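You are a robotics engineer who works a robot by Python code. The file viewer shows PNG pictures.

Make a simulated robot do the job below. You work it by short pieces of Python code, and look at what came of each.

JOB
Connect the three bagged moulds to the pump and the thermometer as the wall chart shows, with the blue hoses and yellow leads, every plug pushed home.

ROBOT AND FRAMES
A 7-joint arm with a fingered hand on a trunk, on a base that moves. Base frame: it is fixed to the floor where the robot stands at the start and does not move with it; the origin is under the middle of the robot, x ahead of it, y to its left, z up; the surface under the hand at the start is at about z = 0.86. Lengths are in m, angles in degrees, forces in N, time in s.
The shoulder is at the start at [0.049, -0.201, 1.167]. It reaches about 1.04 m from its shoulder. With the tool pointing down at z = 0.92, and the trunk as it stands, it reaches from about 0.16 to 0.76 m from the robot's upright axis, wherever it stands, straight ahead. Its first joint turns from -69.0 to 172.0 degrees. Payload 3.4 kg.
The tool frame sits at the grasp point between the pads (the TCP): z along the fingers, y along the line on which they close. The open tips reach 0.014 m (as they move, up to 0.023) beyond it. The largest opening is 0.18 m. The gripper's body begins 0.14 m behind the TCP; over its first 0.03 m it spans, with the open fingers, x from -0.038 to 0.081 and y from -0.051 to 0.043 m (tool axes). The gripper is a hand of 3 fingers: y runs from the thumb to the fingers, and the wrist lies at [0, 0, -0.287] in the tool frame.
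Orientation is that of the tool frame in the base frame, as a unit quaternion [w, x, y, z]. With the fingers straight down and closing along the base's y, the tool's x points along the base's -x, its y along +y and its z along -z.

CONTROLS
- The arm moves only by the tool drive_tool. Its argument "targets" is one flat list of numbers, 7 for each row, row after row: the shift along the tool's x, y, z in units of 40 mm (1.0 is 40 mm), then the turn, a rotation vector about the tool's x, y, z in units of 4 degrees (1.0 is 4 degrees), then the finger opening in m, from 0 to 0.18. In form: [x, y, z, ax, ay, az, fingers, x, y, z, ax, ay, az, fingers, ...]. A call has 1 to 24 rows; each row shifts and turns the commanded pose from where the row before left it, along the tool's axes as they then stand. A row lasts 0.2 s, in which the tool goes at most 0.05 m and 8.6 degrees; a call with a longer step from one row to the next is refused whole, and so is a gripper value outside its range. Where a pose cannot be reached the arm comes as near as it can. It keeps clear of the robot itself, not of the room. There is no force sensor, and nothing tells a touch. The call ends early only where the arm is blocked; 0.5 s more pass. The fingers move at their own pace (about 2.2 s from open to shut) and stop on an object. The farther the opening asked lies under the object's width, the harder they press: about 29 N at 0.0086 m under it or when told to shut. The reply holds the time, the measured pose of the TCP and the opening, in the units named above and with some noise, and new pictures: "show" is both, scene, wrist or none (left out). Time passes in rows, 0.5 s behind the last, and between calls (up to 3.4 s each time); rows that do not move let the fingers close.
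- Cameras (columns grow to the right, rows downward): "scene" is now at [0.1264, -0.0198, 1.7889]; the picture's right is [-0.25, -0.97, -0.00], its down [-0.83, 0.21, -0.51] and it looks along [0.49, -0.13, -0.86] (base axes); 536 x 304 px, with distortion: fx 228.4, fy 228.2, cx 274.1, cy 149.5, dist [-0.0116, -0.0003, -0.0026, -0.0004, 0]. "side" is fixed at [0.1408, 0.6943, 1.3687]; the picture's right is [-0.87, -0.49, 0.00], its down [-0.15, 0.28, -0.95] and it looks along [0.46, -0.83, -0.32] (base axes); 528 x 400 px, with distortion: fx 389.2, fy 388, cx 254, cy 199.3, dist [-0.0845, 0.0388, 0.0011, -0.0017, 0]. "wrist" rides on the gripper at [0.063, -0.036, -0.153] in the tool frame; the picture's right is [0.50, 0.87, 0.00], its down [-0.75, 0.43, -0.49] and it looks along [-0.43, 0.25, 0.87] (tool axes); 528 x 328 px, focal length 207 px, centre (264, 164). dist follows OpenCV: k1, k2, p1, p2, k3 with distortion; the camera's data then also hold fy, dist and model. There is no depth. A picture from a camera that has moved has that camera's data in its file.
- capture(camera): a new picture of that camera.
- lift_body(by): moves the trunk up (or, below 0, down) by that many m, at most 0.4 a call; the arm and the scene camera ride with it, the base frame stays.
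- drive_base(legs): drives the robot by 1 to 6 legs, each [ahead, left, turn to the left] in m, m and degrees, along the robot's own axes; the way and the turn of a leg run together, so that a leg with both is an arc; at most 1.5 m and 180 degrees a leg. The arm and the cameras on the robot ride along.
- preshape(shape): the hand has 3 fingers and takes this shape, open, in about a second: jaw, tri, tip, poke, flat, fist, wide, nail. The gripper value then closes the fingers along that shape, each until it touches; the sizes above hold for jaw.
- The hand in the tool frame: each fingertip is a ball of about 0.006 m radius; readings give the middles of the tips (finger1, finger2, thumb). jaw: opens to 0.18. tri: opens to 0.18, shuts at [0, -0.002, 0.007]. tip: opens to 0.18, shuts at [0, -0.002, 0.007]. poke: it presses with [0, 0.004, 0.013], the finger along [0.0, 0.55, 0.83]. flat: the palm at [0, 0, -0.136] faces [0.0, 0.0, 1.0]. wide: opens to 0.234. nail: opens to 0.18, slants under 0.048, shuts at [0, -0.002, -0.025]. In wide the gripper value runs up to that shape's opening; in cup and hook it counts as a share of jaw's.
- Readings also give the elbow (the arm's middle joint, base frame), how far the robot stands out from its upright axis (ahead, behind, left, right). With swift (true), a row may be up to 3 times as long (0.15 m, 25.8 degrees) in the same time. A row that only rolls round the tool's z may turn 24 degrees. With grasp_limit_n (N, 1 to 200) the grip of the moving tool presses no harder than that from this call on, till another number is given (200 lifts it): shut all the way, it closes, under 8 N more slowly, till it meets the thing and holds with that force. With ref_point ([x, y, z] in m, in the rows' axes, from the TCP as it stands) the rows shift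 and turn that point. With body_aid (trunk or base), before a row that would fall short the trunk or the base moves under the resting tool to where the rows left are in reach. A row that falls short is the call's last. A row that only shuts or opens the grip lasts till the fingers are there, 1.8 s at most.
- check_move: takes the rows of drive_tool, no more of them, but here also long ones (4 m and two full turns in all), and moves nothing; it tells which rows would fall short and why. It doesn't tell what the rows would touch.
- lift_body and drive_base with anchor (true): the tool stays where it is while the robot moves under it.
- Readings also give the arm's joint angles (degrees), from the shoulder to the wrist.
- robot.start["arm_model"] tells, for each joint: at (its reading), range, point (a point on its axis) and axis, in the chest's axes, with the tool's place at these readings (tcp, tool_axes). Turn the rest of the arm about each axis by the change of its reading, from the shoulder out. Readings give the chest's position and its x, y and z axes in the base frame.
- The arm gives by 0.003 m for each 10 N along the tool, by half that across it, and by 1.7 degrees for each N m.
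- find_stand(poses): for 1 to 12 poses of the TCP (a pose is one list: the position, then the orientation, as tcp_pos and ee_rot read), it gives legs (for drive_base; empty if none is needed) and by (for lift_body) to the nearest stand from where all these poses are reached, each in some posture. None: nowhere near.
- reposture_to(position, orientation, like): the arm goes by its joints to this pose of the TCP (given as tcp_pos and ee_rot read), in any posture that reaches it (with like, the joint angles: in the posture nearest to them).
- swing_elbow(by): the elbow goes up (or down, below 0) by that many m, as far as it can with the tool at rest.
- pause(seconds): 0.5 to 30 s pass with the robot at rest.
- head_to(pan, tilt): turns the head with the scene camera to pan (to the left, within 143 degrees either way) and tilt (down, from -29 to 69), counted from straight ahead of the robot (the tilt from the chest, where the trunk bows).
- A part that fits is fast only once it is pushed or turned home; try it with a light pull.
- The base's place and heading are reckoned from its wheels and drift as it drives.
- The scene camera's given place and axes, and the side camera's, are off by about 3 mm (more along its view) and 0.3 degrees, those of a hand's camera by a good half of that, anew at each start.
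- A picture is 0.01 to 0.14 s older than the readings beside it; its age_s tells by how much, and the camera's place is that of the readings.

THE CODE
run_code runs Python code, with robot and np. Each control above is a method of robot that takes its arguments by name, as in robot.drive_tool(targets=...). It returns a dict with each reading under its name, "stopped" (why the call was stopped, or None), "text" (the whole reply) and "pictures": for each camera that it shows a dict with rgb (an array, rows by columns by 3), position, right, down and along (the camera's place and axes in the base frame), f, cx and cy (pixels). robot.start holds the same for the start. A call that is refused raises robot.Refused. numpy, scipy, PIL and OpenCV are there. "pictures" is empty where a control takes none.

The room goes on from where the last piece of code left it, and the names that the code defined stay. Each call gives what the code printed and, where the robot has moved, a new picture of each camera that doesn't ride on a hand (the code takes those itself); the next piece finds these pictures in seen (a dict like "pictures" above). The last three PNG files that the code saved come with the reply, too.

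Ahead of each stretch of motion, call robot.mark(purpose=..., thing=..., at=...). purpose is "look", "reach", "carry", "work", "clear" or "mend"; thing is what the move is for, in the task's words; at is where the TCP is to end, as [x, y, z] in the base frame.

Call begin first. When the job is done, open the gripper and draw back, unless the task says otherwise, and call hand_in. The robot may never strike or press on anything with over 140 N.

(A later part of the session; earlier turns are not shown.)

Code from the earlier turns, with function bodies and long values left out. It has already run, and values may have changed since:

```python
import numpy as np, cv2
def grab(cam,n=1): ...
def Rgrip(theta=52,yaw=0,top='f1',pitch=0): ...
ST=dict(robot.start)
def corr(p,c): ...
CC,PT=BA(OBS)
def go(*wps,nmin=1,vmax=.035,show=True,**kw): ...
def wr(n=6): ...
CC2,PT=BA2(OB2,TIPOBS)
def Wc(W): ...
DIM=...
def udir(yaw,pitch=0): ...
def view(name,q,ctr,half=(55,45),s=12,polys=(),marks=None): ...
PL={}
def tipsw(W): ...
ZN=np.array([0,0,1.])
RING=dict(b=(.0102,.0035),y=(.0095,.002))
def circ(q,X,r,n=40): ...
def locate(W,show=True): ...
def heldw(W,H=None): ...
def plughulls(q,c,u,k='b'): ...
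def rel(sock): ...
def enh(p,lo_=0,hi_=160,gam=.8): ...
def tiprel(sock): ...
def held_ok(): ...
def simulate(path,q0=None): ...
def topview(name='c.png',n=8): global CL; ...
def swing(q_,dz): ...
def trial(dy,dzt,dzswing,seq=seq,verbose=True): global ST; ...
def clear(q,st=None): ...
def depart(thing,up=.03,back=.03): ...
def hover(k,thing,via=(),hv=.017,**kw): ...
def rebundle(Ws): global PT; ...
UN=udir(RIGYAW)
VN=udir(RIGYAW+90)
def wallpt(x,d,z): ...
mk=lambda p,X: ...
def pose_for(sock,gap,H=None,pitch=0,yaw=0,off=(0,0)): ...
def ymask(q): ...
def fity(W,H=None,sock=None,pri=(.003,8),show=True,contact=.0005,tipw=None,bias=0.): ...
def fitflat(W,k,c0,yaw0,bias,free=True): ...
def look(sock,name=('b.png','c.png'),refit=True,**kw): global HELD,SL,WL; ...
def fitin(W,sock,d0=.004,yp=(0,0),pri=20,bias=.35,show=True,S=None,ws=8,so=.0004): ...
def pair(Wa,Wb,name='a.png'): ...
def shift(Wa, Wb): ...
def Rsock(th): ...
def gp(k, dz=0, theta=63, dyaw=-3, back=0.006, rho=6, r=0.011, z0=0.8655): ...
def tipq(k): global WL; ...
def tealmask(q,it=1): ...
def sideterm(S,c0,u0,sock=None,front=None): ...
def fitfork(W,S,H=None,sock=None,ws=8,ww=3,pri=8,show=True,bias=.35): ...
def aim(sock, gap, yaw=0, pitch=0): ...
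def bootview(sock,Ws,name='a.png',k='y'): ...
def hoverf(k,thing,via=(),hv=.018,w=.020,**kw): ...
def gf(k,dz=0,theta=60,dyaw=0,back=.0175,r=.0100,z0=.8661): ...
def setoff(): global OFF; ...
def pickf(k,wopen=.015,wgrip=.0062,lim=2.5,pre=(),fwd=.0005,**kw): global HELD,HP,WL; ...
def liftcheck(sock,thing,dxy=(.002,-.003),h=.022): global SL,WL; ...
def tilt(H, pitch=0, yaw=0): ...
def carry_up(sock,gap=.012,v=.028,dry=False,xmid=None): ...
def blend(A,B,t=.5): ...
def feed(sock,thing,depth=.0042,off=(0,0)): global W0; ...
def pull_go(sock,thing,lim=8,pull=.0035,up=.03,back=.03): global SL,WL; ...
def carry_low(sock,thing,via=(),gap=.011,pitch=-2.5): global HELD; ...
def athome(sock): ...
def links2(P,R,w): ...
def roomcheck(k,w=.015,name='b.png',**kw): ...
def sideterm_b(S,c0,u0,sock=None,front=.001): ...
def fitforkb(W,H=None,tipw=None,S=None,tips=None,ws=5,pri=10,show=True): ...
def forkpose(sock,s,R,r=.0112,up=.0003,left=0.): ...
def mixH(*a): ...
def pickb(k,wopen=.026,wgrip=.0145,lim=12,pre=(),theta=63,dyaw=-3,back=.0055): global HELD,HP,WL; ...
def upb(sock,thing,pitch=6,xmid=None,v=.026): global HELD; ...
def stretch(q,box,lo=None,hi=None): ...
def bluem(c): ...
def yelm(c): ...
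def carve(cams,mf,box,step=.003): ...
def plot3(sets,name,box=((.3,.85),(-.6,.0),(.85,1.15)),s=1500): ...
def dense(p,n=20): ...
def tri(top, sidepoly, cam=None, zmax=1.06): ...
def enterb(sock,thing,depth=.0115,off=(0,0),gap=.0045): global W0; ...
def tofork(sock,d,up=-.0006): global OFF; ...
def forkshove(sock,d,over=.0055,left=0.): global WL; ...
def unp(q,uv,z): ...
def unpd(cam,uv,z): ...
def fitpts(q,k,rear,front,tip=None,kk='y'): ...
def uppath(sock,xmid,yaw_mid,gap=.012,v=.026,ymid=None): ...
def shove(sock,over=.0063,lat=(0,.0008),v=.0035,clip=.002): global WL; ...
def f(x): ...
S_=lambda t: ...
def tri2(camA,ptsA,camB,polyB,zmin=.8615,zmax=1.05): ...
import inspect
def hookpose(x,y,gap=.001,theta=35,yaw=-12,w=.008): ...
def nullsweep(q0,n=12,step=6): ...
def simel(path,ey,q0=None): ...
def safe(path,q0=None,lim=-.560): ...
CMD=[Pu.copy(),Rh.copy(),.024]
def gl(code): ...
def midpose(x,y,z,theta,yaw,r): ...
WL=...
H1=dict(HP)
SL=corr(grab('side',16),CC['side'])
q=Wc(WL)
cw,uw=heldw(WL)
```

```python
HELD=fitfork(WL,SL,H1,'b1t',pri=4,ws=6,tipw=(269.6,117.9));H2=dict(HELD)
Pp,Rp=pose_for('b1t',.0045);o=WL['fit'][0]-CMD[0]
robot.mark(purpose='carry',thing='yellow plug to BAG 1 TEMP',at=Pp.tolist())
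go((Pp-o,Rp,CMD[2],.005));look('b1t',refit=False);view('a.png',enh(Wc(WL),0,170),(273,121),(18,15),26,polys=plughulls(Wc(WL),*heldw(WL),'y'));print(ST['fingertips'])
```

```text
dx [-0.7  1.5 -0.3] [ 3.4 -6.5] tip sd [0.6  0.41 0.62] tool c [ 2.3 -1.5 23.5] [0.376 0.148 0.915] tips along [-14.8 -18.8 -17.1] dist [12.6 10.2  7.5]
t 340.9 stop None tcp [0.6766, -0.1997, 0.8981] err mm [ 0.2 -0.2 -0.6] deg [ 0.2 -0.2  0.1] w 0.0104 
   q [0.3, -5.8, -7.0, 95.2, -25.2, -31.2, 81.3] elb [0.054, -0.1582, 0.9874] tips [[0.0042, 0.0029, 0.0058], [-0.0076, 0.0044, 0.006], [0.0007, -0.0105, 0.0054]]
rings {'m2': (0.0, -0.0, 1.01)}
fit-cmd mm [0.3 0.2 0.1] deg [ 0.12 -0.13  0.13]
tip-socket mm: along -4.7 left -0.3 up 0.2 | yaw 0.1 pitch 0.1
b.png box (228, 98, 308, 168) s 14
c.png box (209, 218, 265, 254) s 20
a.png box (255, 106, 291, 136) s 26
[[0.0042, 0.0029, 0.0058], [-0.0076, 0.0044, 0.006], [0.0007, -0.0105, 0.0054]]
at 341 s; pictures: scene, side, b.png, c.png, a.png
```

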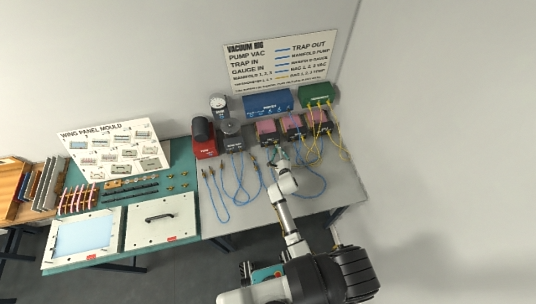

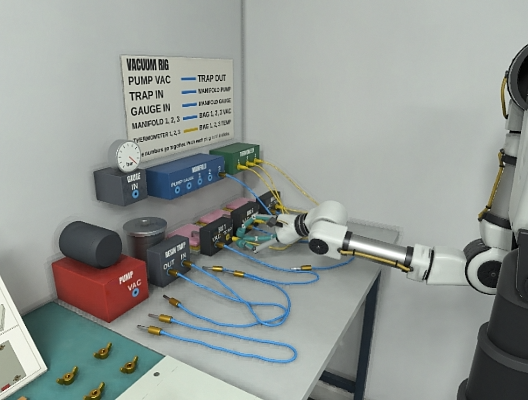

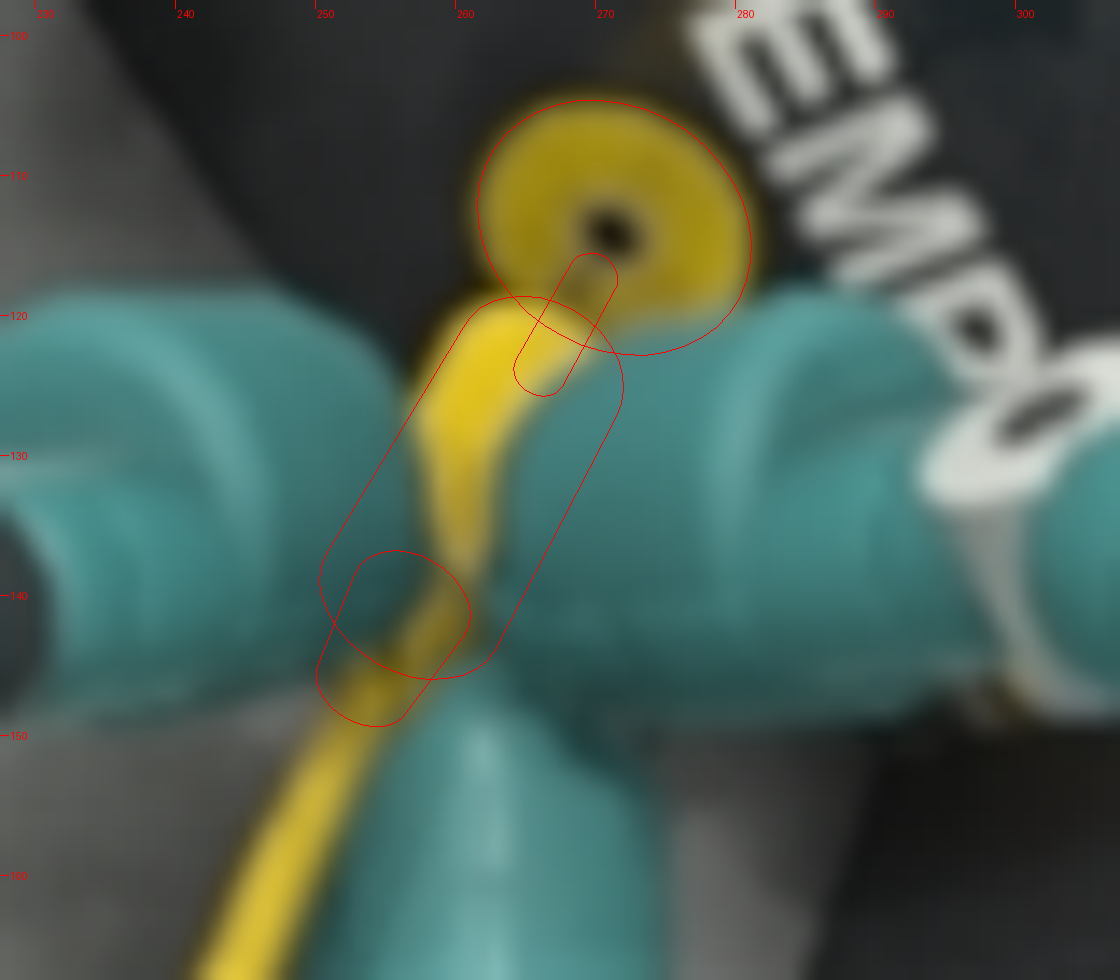

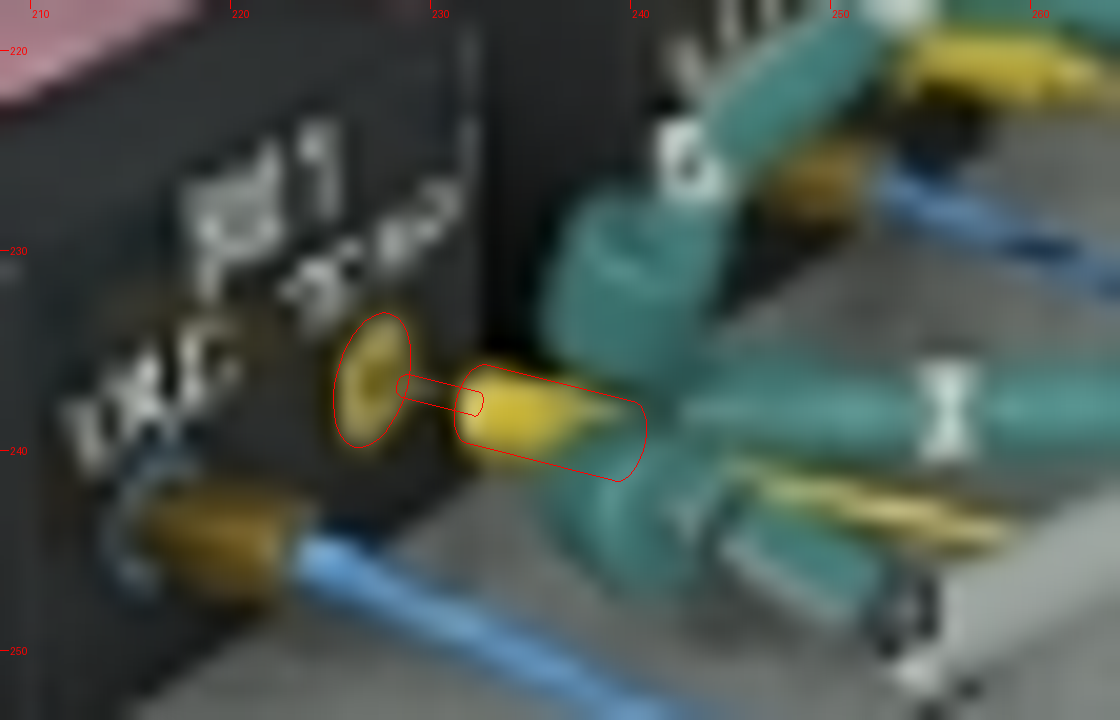

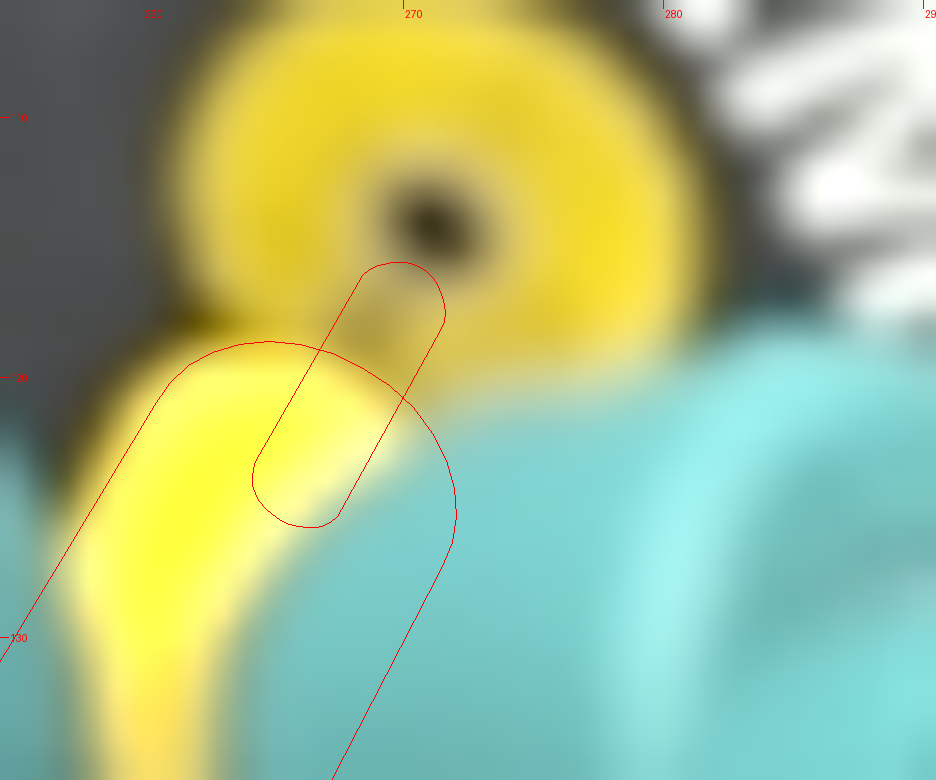

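```python
HELD=fitfork(WL,SL,H2,'b1t',pri=3,ws=5,tipw=(268.7,118.0));rel('b1t');tiprel('b1t')
feed('b1t','yellow plug into BAG 1 TEMP',depth=.005,off=(0,.0003))
```

```text
dx [-0.1  0.5  0.3] [-0.1 -1.7] tip sd [0.74 0.48 0.62] tool c [ 2.3 -2.  23.4] [0.35  0.137 0.927] tips along [-15.  -18.7 -18.4] dist [10.6  9.6  7.8]
tip-socket mm: along -4.9 left 0.1 up -0.9 | yaw -0.0 pitch -1.6
tips (along,left,up) mm
 [[-46.3  -2.4  10.6]
 [-50.3  -9.4   1.8]
 [-50.    7.7   1.9]]
t 342.4 stop None tcp [0.6858, -0.1994, 0.8997] err mm [-0.5  0.3 -0.2] deg [ 0.2 -0.1  0.1] w 0.0096 
   q [1.7, -5.9, -6.8, 93.9, -24.8, -31.3, 81.1] elb [0.061, -0.157, 0.9901] tips [[0.0042, 0.0029, 0.0058], [-0.0065, 0.0054, 0.0058], [-0.0001, -0.0099, 0.0069]]
rings {'m2': (-0.0, -0.0, 1.01)}
fit-cmd mm [-0.2  0.3  0.1] deg [ 0.14 -0.08  0.09]
tip-socket mm: along 4.5 left 0.1 up 0.3 | yaw -0.1 pitch -1.7
b.png box (228, 98, 308, 168) s 14
c.png box (209, 218, 265, 254) s 20
tips (along,left,up) mm
 [[-36.9  -2.4  11.8]
 [-40.5  -9.7   4.4]
 [-39.4   6.8   2.1]]
at 342 s; pictures: scene, side, b.png, c.png, a.png
```

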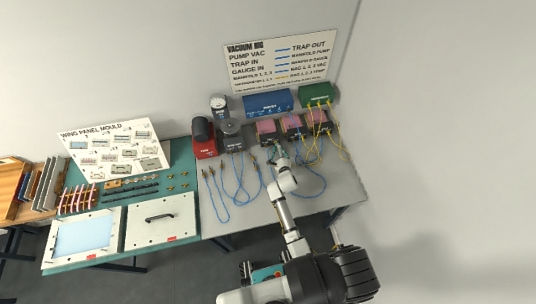

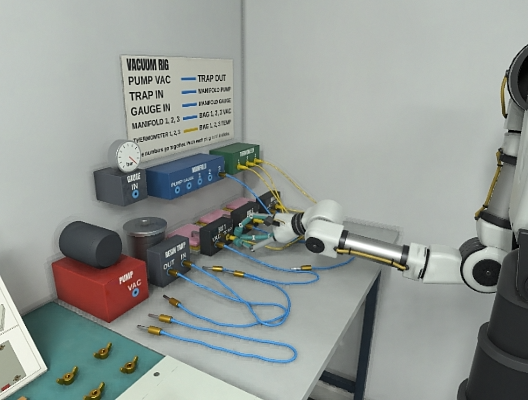

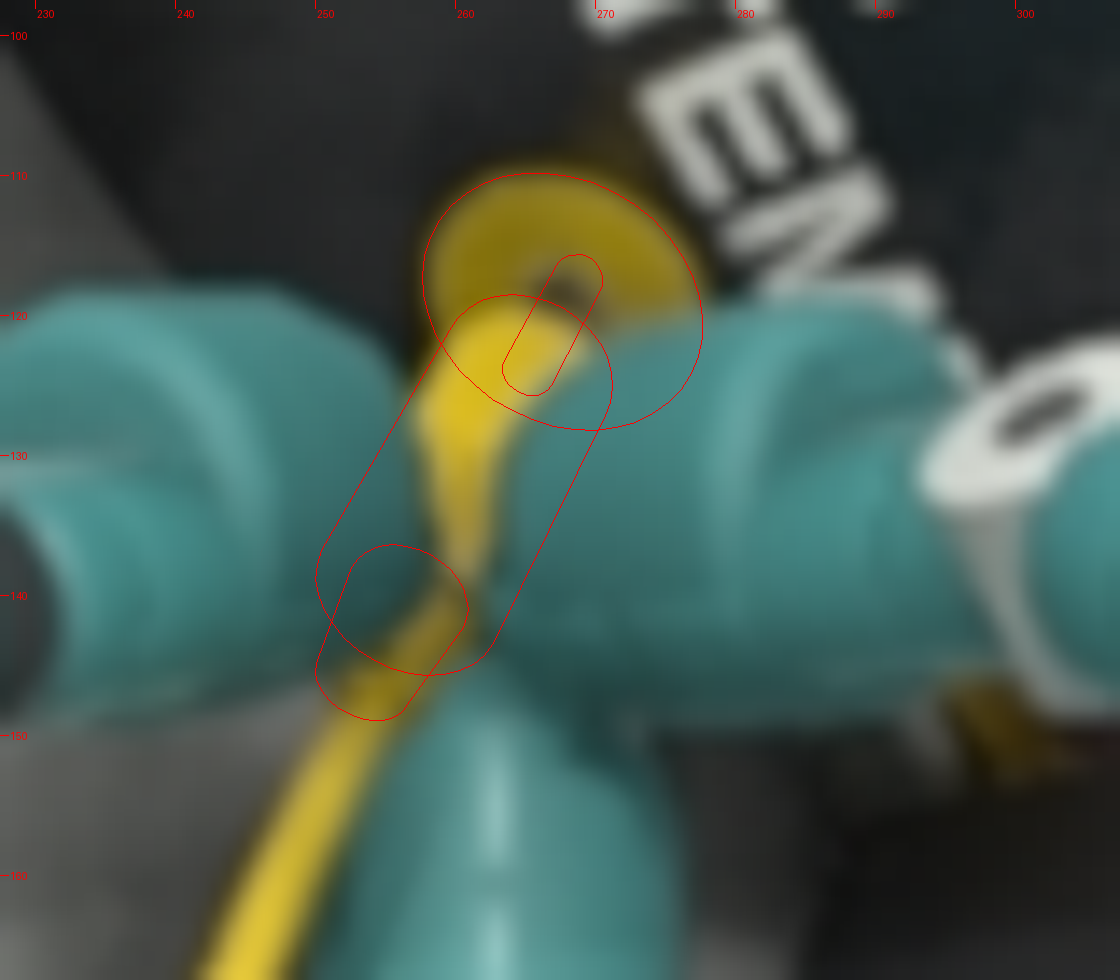

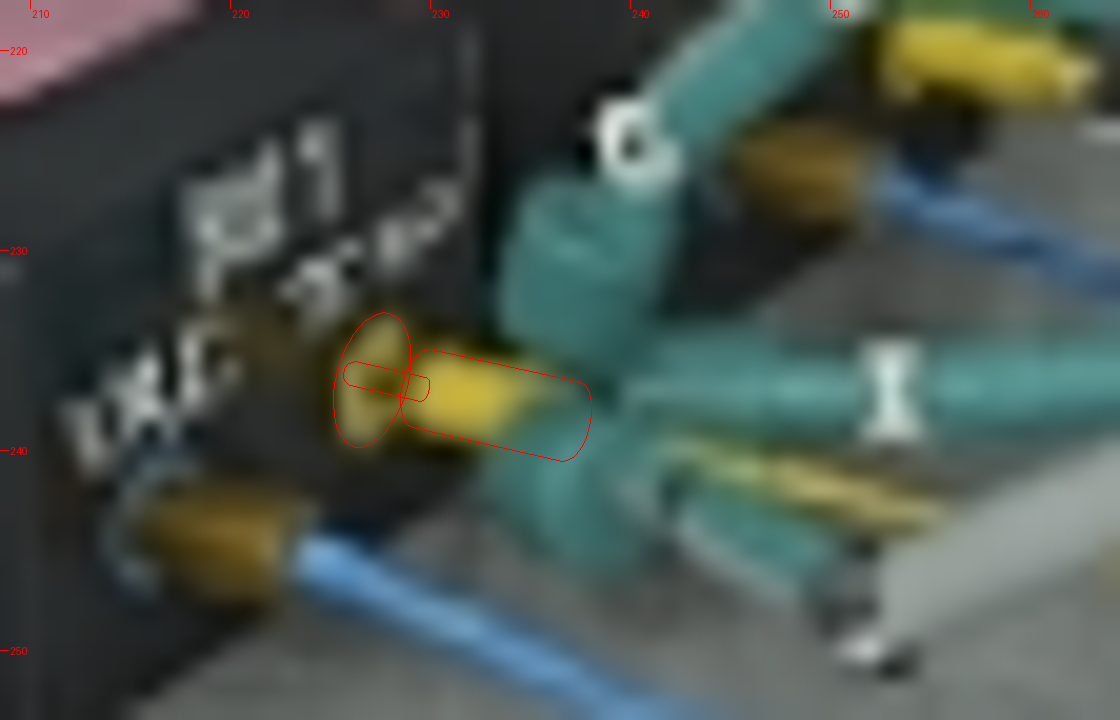

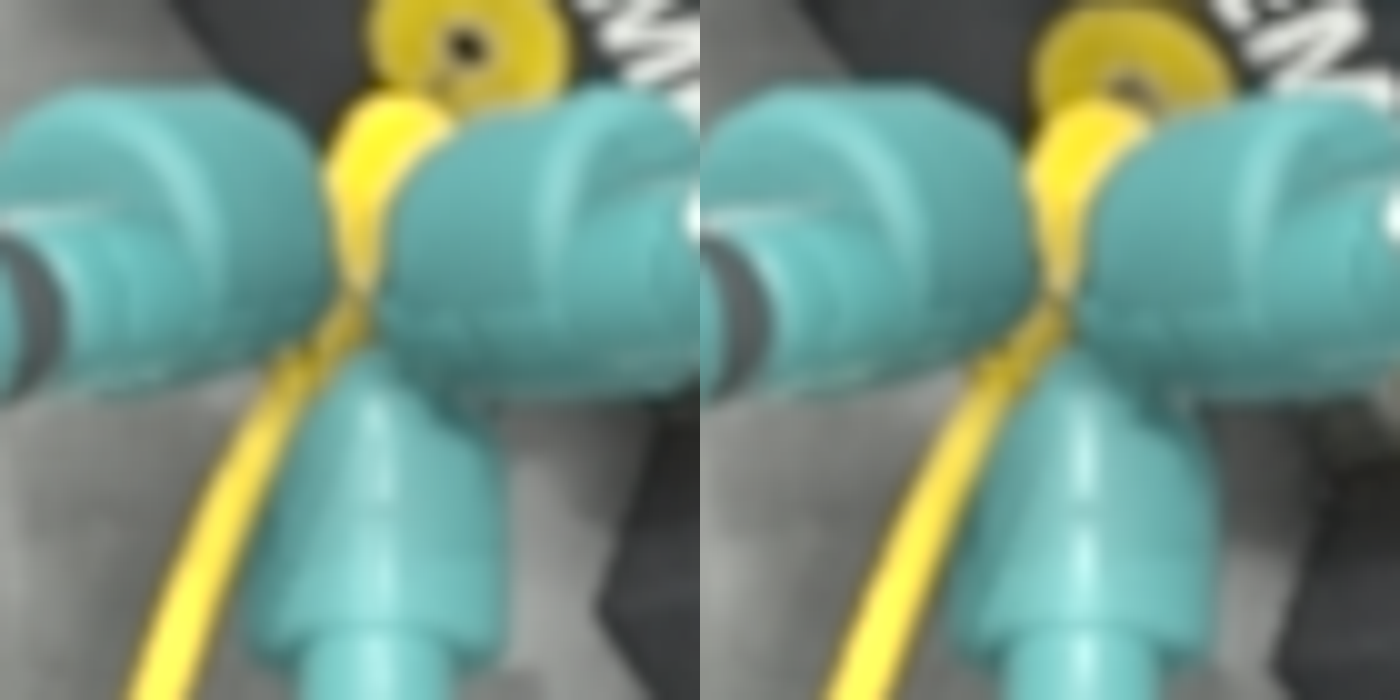

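```python
t=(tipsw(WL)[1:]-PT['b1t']).mean(0);adv=-(DIM['y']['L']+.0015)-t@UN+.0063
go((CMD[0]+UN*adv*.3+VN*.0005-ZN*.0016,CMD[1],CMD[2],.0035),(CMD[0]+UN*adv+VN*.0006-ZN*.002,CMD[1],CMD[2],.0035))
WL=wr(8);locate(WL);tiprel('b1t');print('advance %.1f, arm gives %.1f'%(adv*1e3,-(WL['fit'][0]-CMD[0])@UN*1e3));bootview('b1t',[WL],k='y');print(athome('b1t'))
if athome('b1t'): b=pull_go('b1t','yellow plug in BAG 1 TEMP',lim=6,pull=.0045)
```

```text
t 344.0 stop None tcp [0.6986, -0.1987, 0.9] err mm [-6.5  0.8  2.1] deg [0.3 0.1 0.3] w 0.0109 
   q [3.9, -6.0, -6.4, 91.2, -24.4, -31.0, 81.0] elb [0.0788, -0.1596, 0.99] tips [[0.0042, 0.0029, 0.0058], [-0.0084, 0.0046, 0.0068], [-0.0001, -0.0102, 0.0071]]
rings {'m2': (-0.0, 0.1, 1.02)}
fit-cmd mm [-5.9  0.8  1. ] deg [0.32 0.06 0.24]
tips (along,left,up) mm
 [[-23.9  -1.4  10.7]
 [-27.4  -8.9   1. ]
 [-26.3   8.    0.8]]
advance 18.7, arm gives 6.0
t.png box (230, 118, 280, 168) s 14
True
pull: hand moved -3.0, arm gives 1.5
depth 12.8 yaw 0.1 pitch -0.2 off [0.4 0.3] sd [0.7 0.4 0.5] rms 0.117
b.png box (222, 97, 302, 167) s 14
c.png box (213, 220, 269, 256) s 20
t.png box (232, 116, 282, 166) s 14
t.png box (232, 114, 282, 164) s 14
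at 347 s; pictures: scene, side, c.png, t.png, a.png
```

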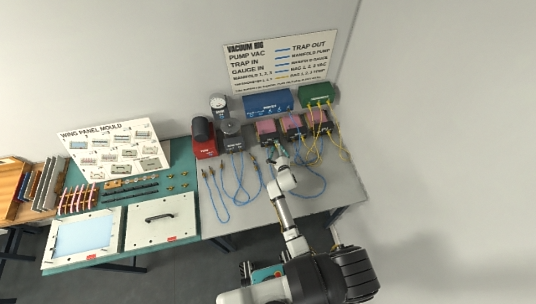

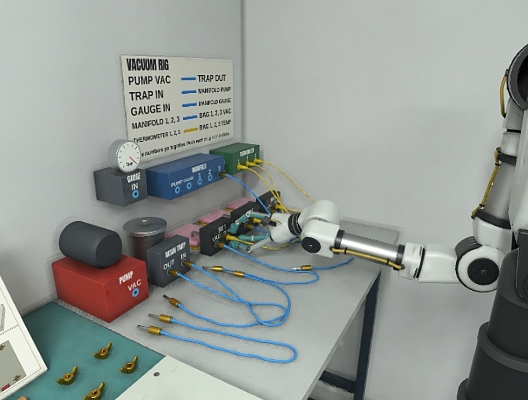

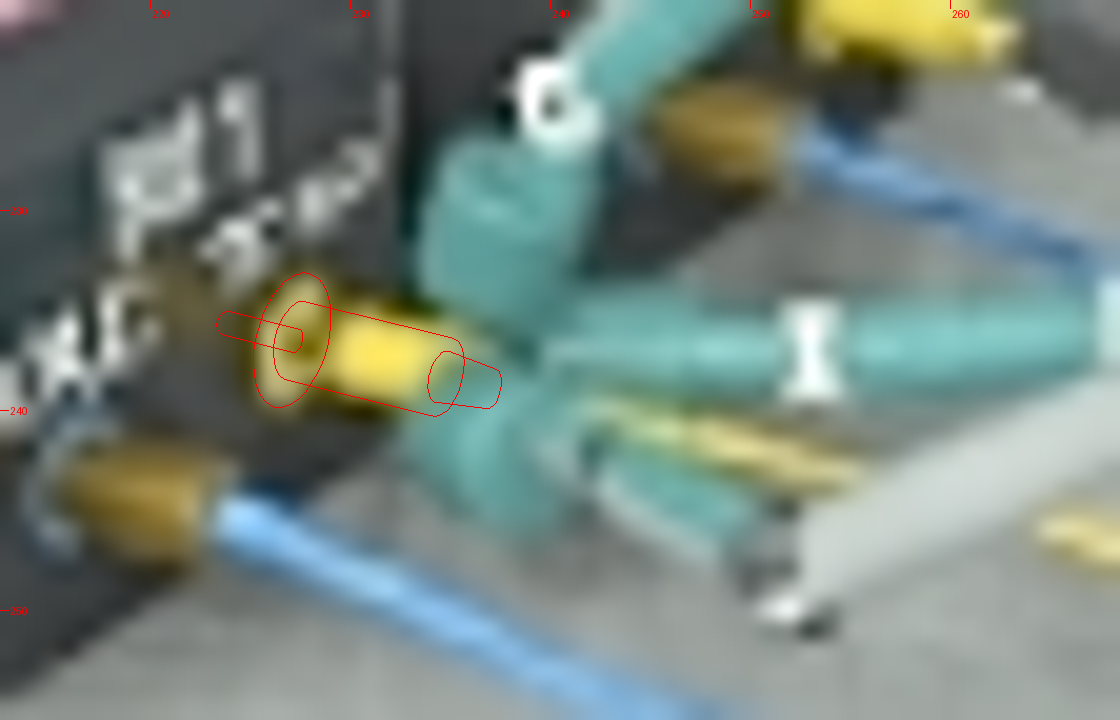

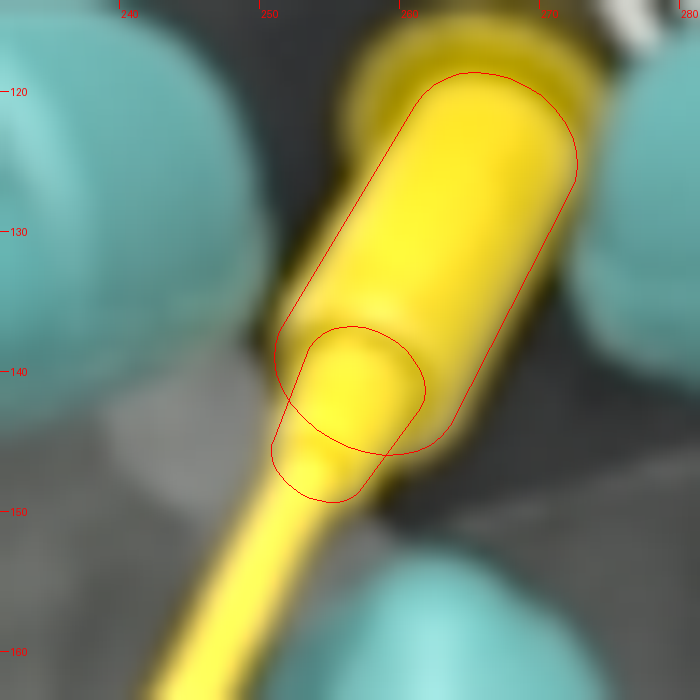

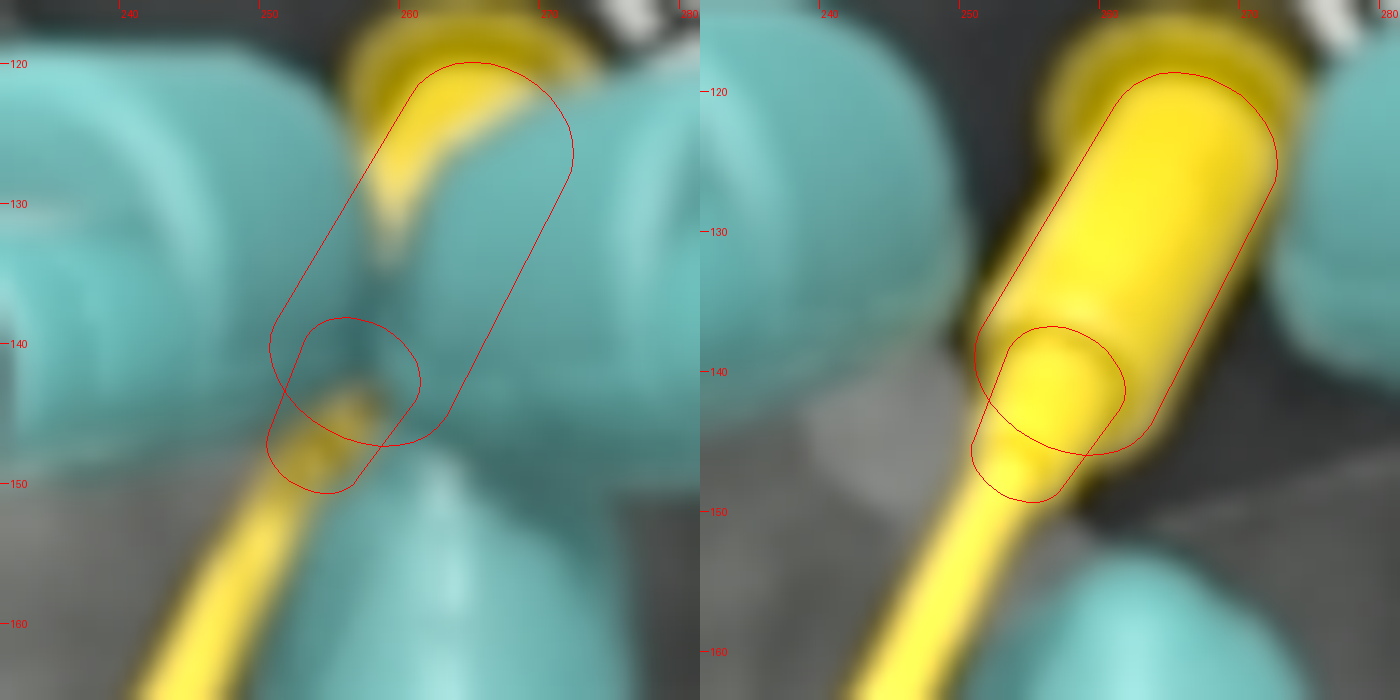

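```python
SL=corr(grab('side',16),CC['side']);WL=wr(12);locate(WL)
fitin(WL,'b1t',.0137,(0,0),pri=.5,so=.0003,show=True)
def homec(s,k): return PT[s]-UN*DIM[k]['L']/2
view('c.png',enh(SL,10,200),(231,237),(14,9),42,polys=plughulls(SL,homec('b1t','y'),UN,'y')[:1]+[circ(SL,PT['b1t'],RING['y'][0])])
view('a.png',enh(Wc(WL),0,220),(263,132),(24,22),22,polys=plughulls(Wc(WL),homec('b1t','y'),UN,'y')+[circ(Wc(WL),PT['b1t'],RING['y'][0])])
```

```text
rings {'m2': (0.0, 0.0, 1.01)}
fit-cmd mm [0.4 0.4 0.3] deg [ 0.17 -0.14  0.12]
depth 13.1 yaw 0.0 pitch -0.1 off [0.2 0. ] sd [0.5 0.4 0.5] rms 0.119
b.png box (222, 97, 302, 167) s 14
c.png box (213, 220, 269, 256) s 20
c.png box (217, 228, 245, 246) s 42
a.png box (239, 110, 287, 154) s 22
at 347 s; pictures: b.png, c.png, a.png
```

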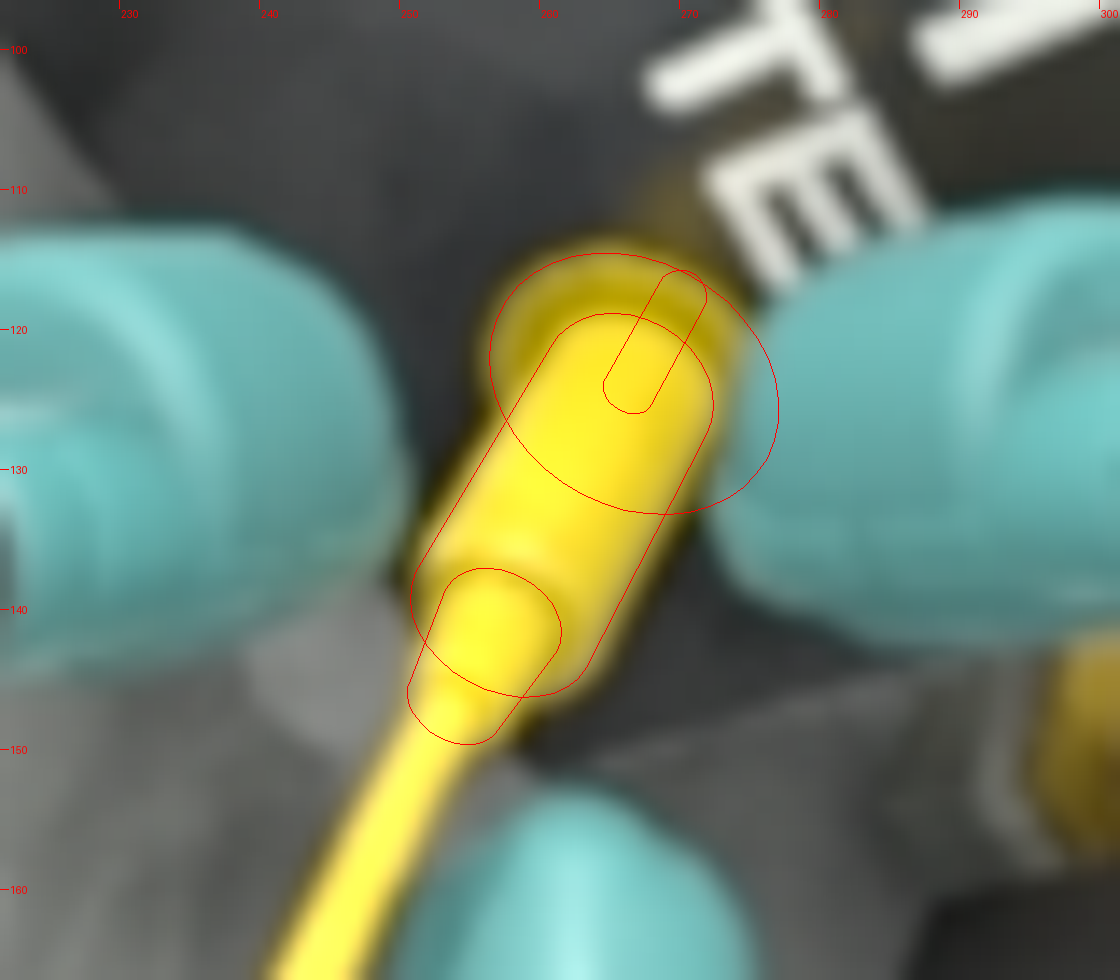

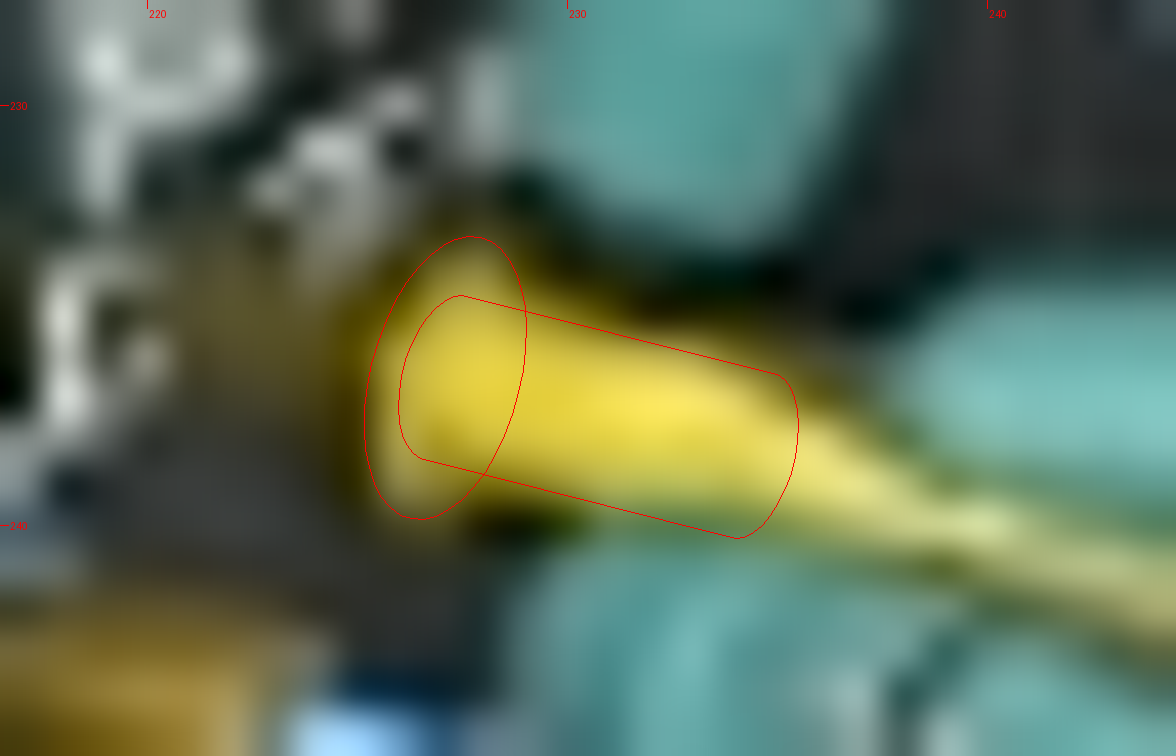

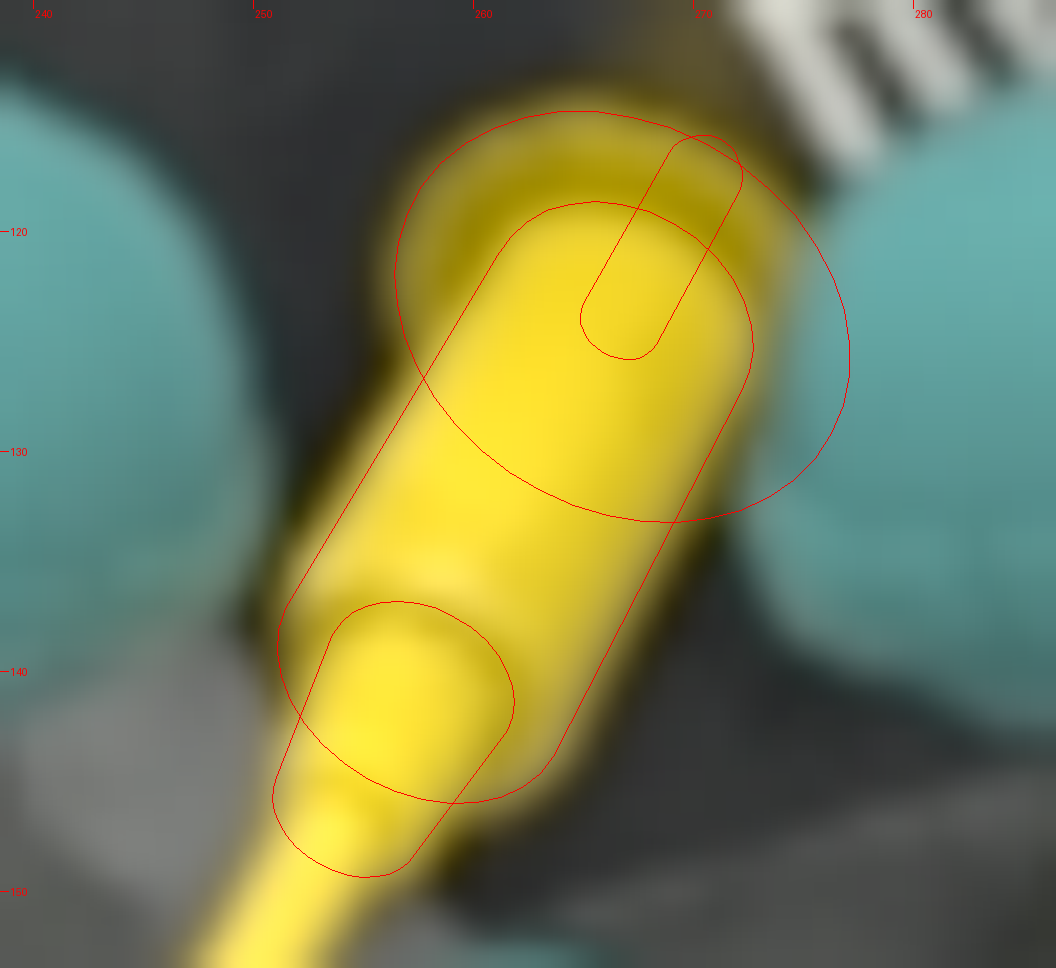

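```python
topview('c.png');PL['D0']=(np.array([.672,-.052,.8671]),22.);PL['C1']=(np.array([.607,-.059,.8671]),10.)
view('a.png',SL,(230,272),(35,22),20,polys=sum([plughulls(SL,PL[k][0],udir(PL[k][1]),'b')[:2] for k in ('D0','C1')],[]))
```

```text
a.png box (195, 250, 265, 294) s 20
at 347 s; pictures: c.png, a.png
```

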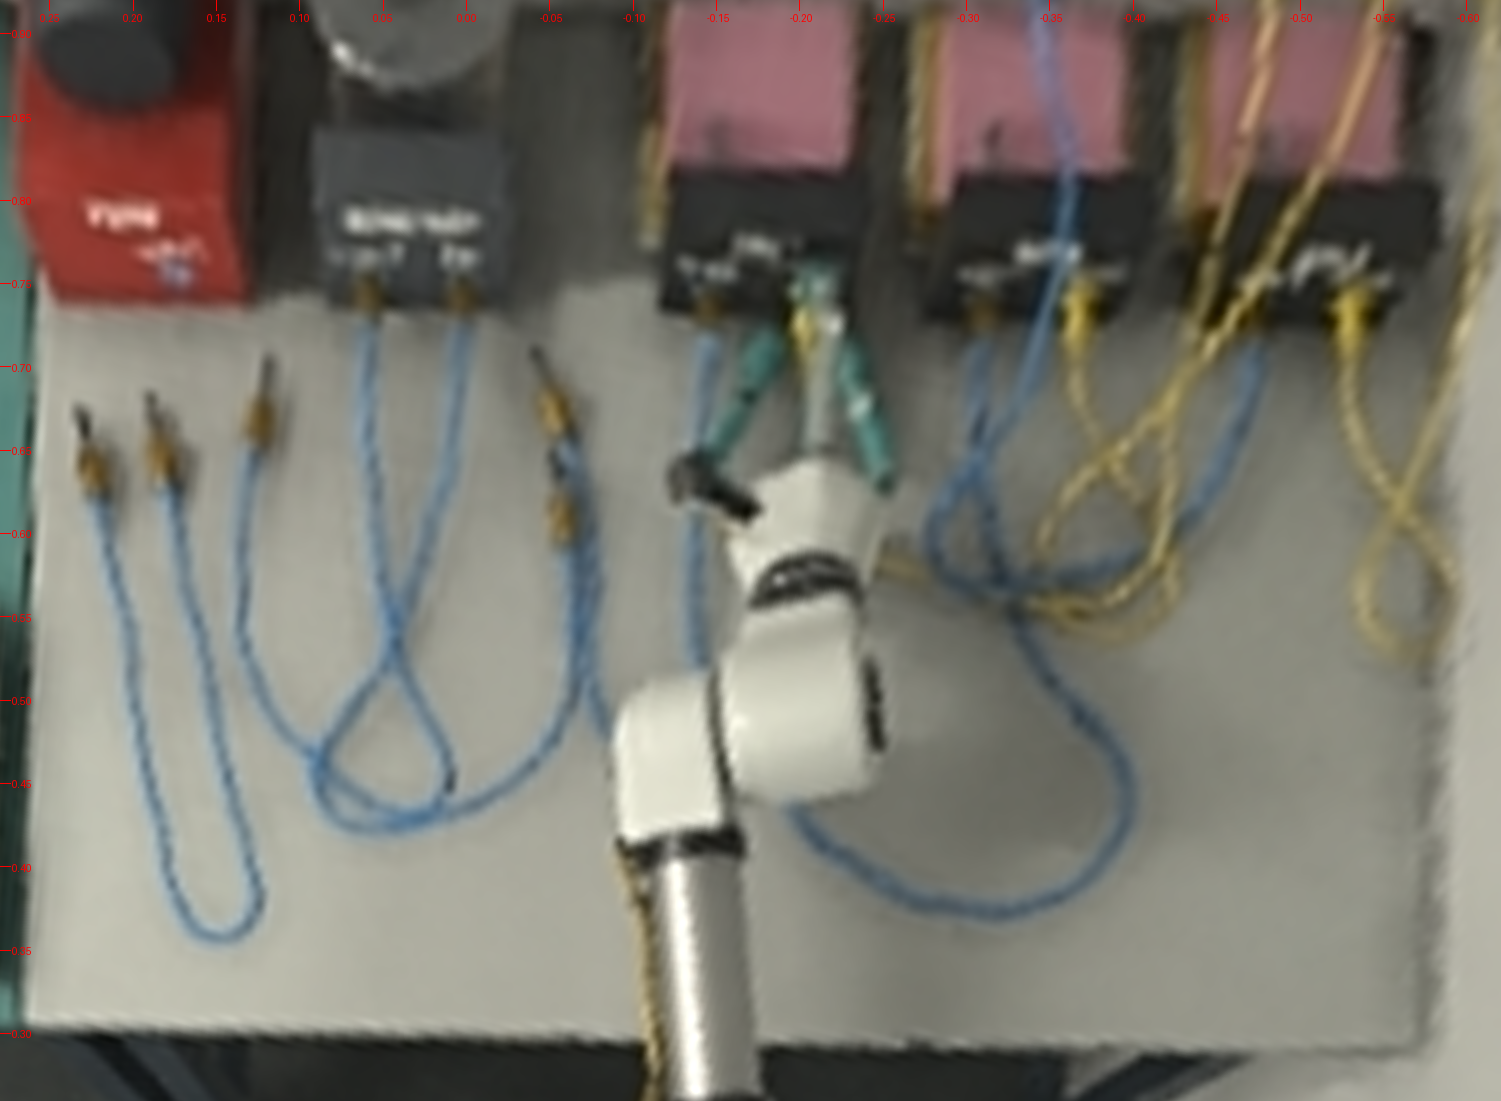

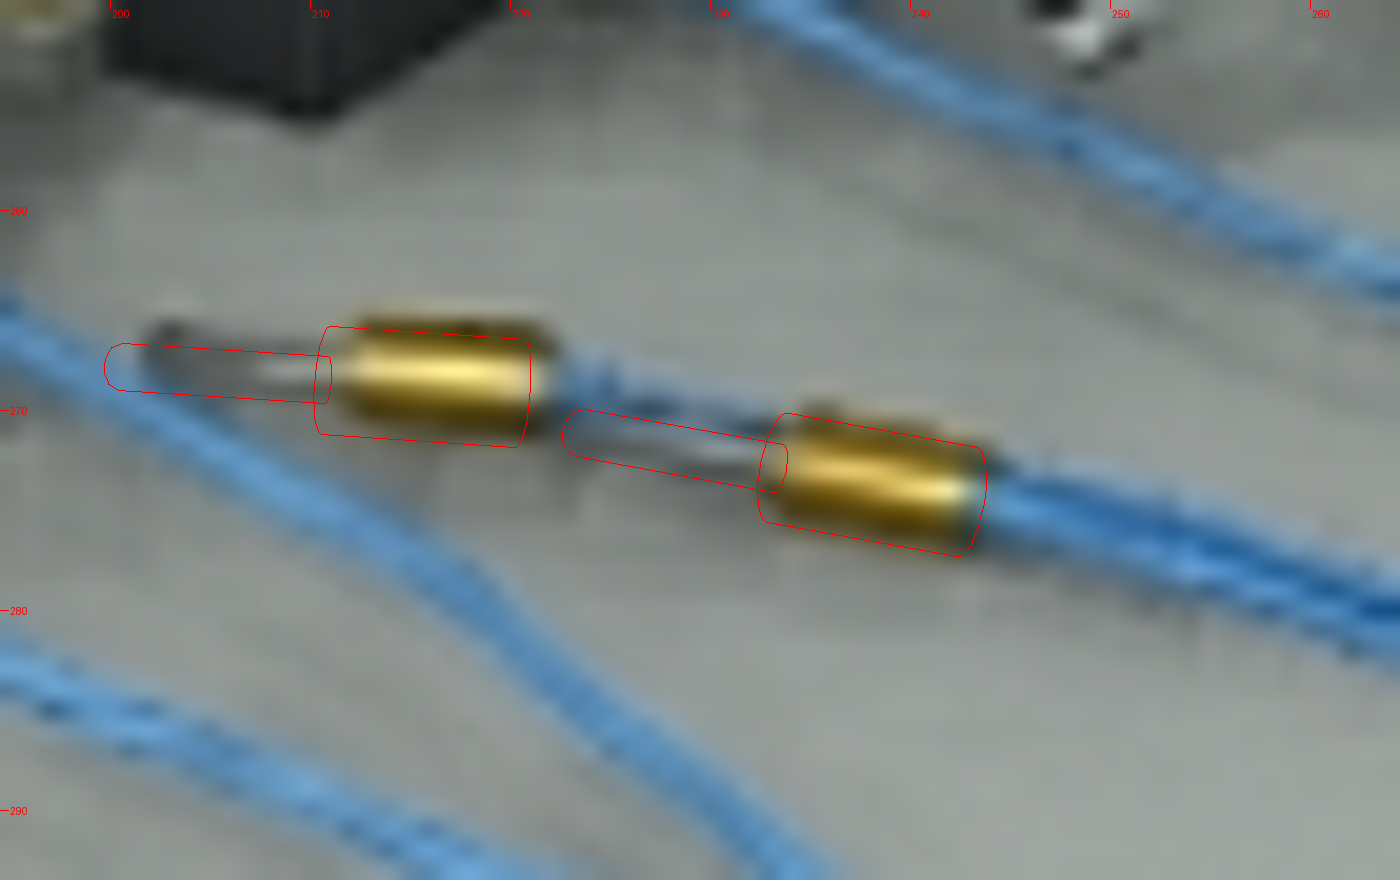

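```python
PL['D0']=(np.array([.670,-.055,.8671]),21.)
print([np.round(x[0],3) for x in b])
via=[(CMD[0]+[-.012,0,.012],CMD[1],.026,.012),(CMD[0]+[-.03,.008,.038],Rgrip(63,0),.026,.022),(np.array([.658,-.125,.935]),Rgrip(63,9),.026,.03)]
if hover('D0','BAG 1 hose plug for MANIFOLD 1',via=via,dyaw=-5): setoff();roomcheck('D0',w=.026,theta=63,dyaw=-5,back=.0055,r=.0151,z0=.8685)
```

```text
[array([ 0.68 , -0.199,  0.907]), array([ 0.665, -0.199,  0.928])]
predicted {'low': 0.103, 'ymin': -0.273, 'elbow': array([ 0.06, -0.2 ,  0.98]), 'q': array([  2.,   2., -22.,  99.,  -7., -37.,  71.])} min y -0.282 max j7 81.0
t 349.1 stop None tcp [0.662, -0.058, 0.8917] err mm [ 0.3  0.5 -0. ] deg [-0.1  0.1  0. ] w 0.0261 
   q [2.0, 2.0, -22.4, 98.7, -7.5, -37.3, 71.0] elb [0.0622, -0.2003, 0.9847] tips [[0.0173, 0.0099, 0.0074], [-0.0169, 0.0094, 0.0073], [-0.0004, -0.0192, 0.0067]]
D0 (array([ 0.67  , -0.0541,  0.8671]), np.float64(18.65391669327847)) moved mm [-0.   0.9  0. ]
a.png box (194, 96, 304, 180) s 11
OFF [0.6199 0.8008 0.4144]
thumb least room 12.8 mm at link point 6 [ 0.629 -0.032  0.871]
f2 least room 13.2 mm at link point 16 [ 0.606 -0.125  0.88 ]
b.png box (100, 80, 360, 300) s 5
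at 349 s; pictures: scene, side, a.png, b.png
```

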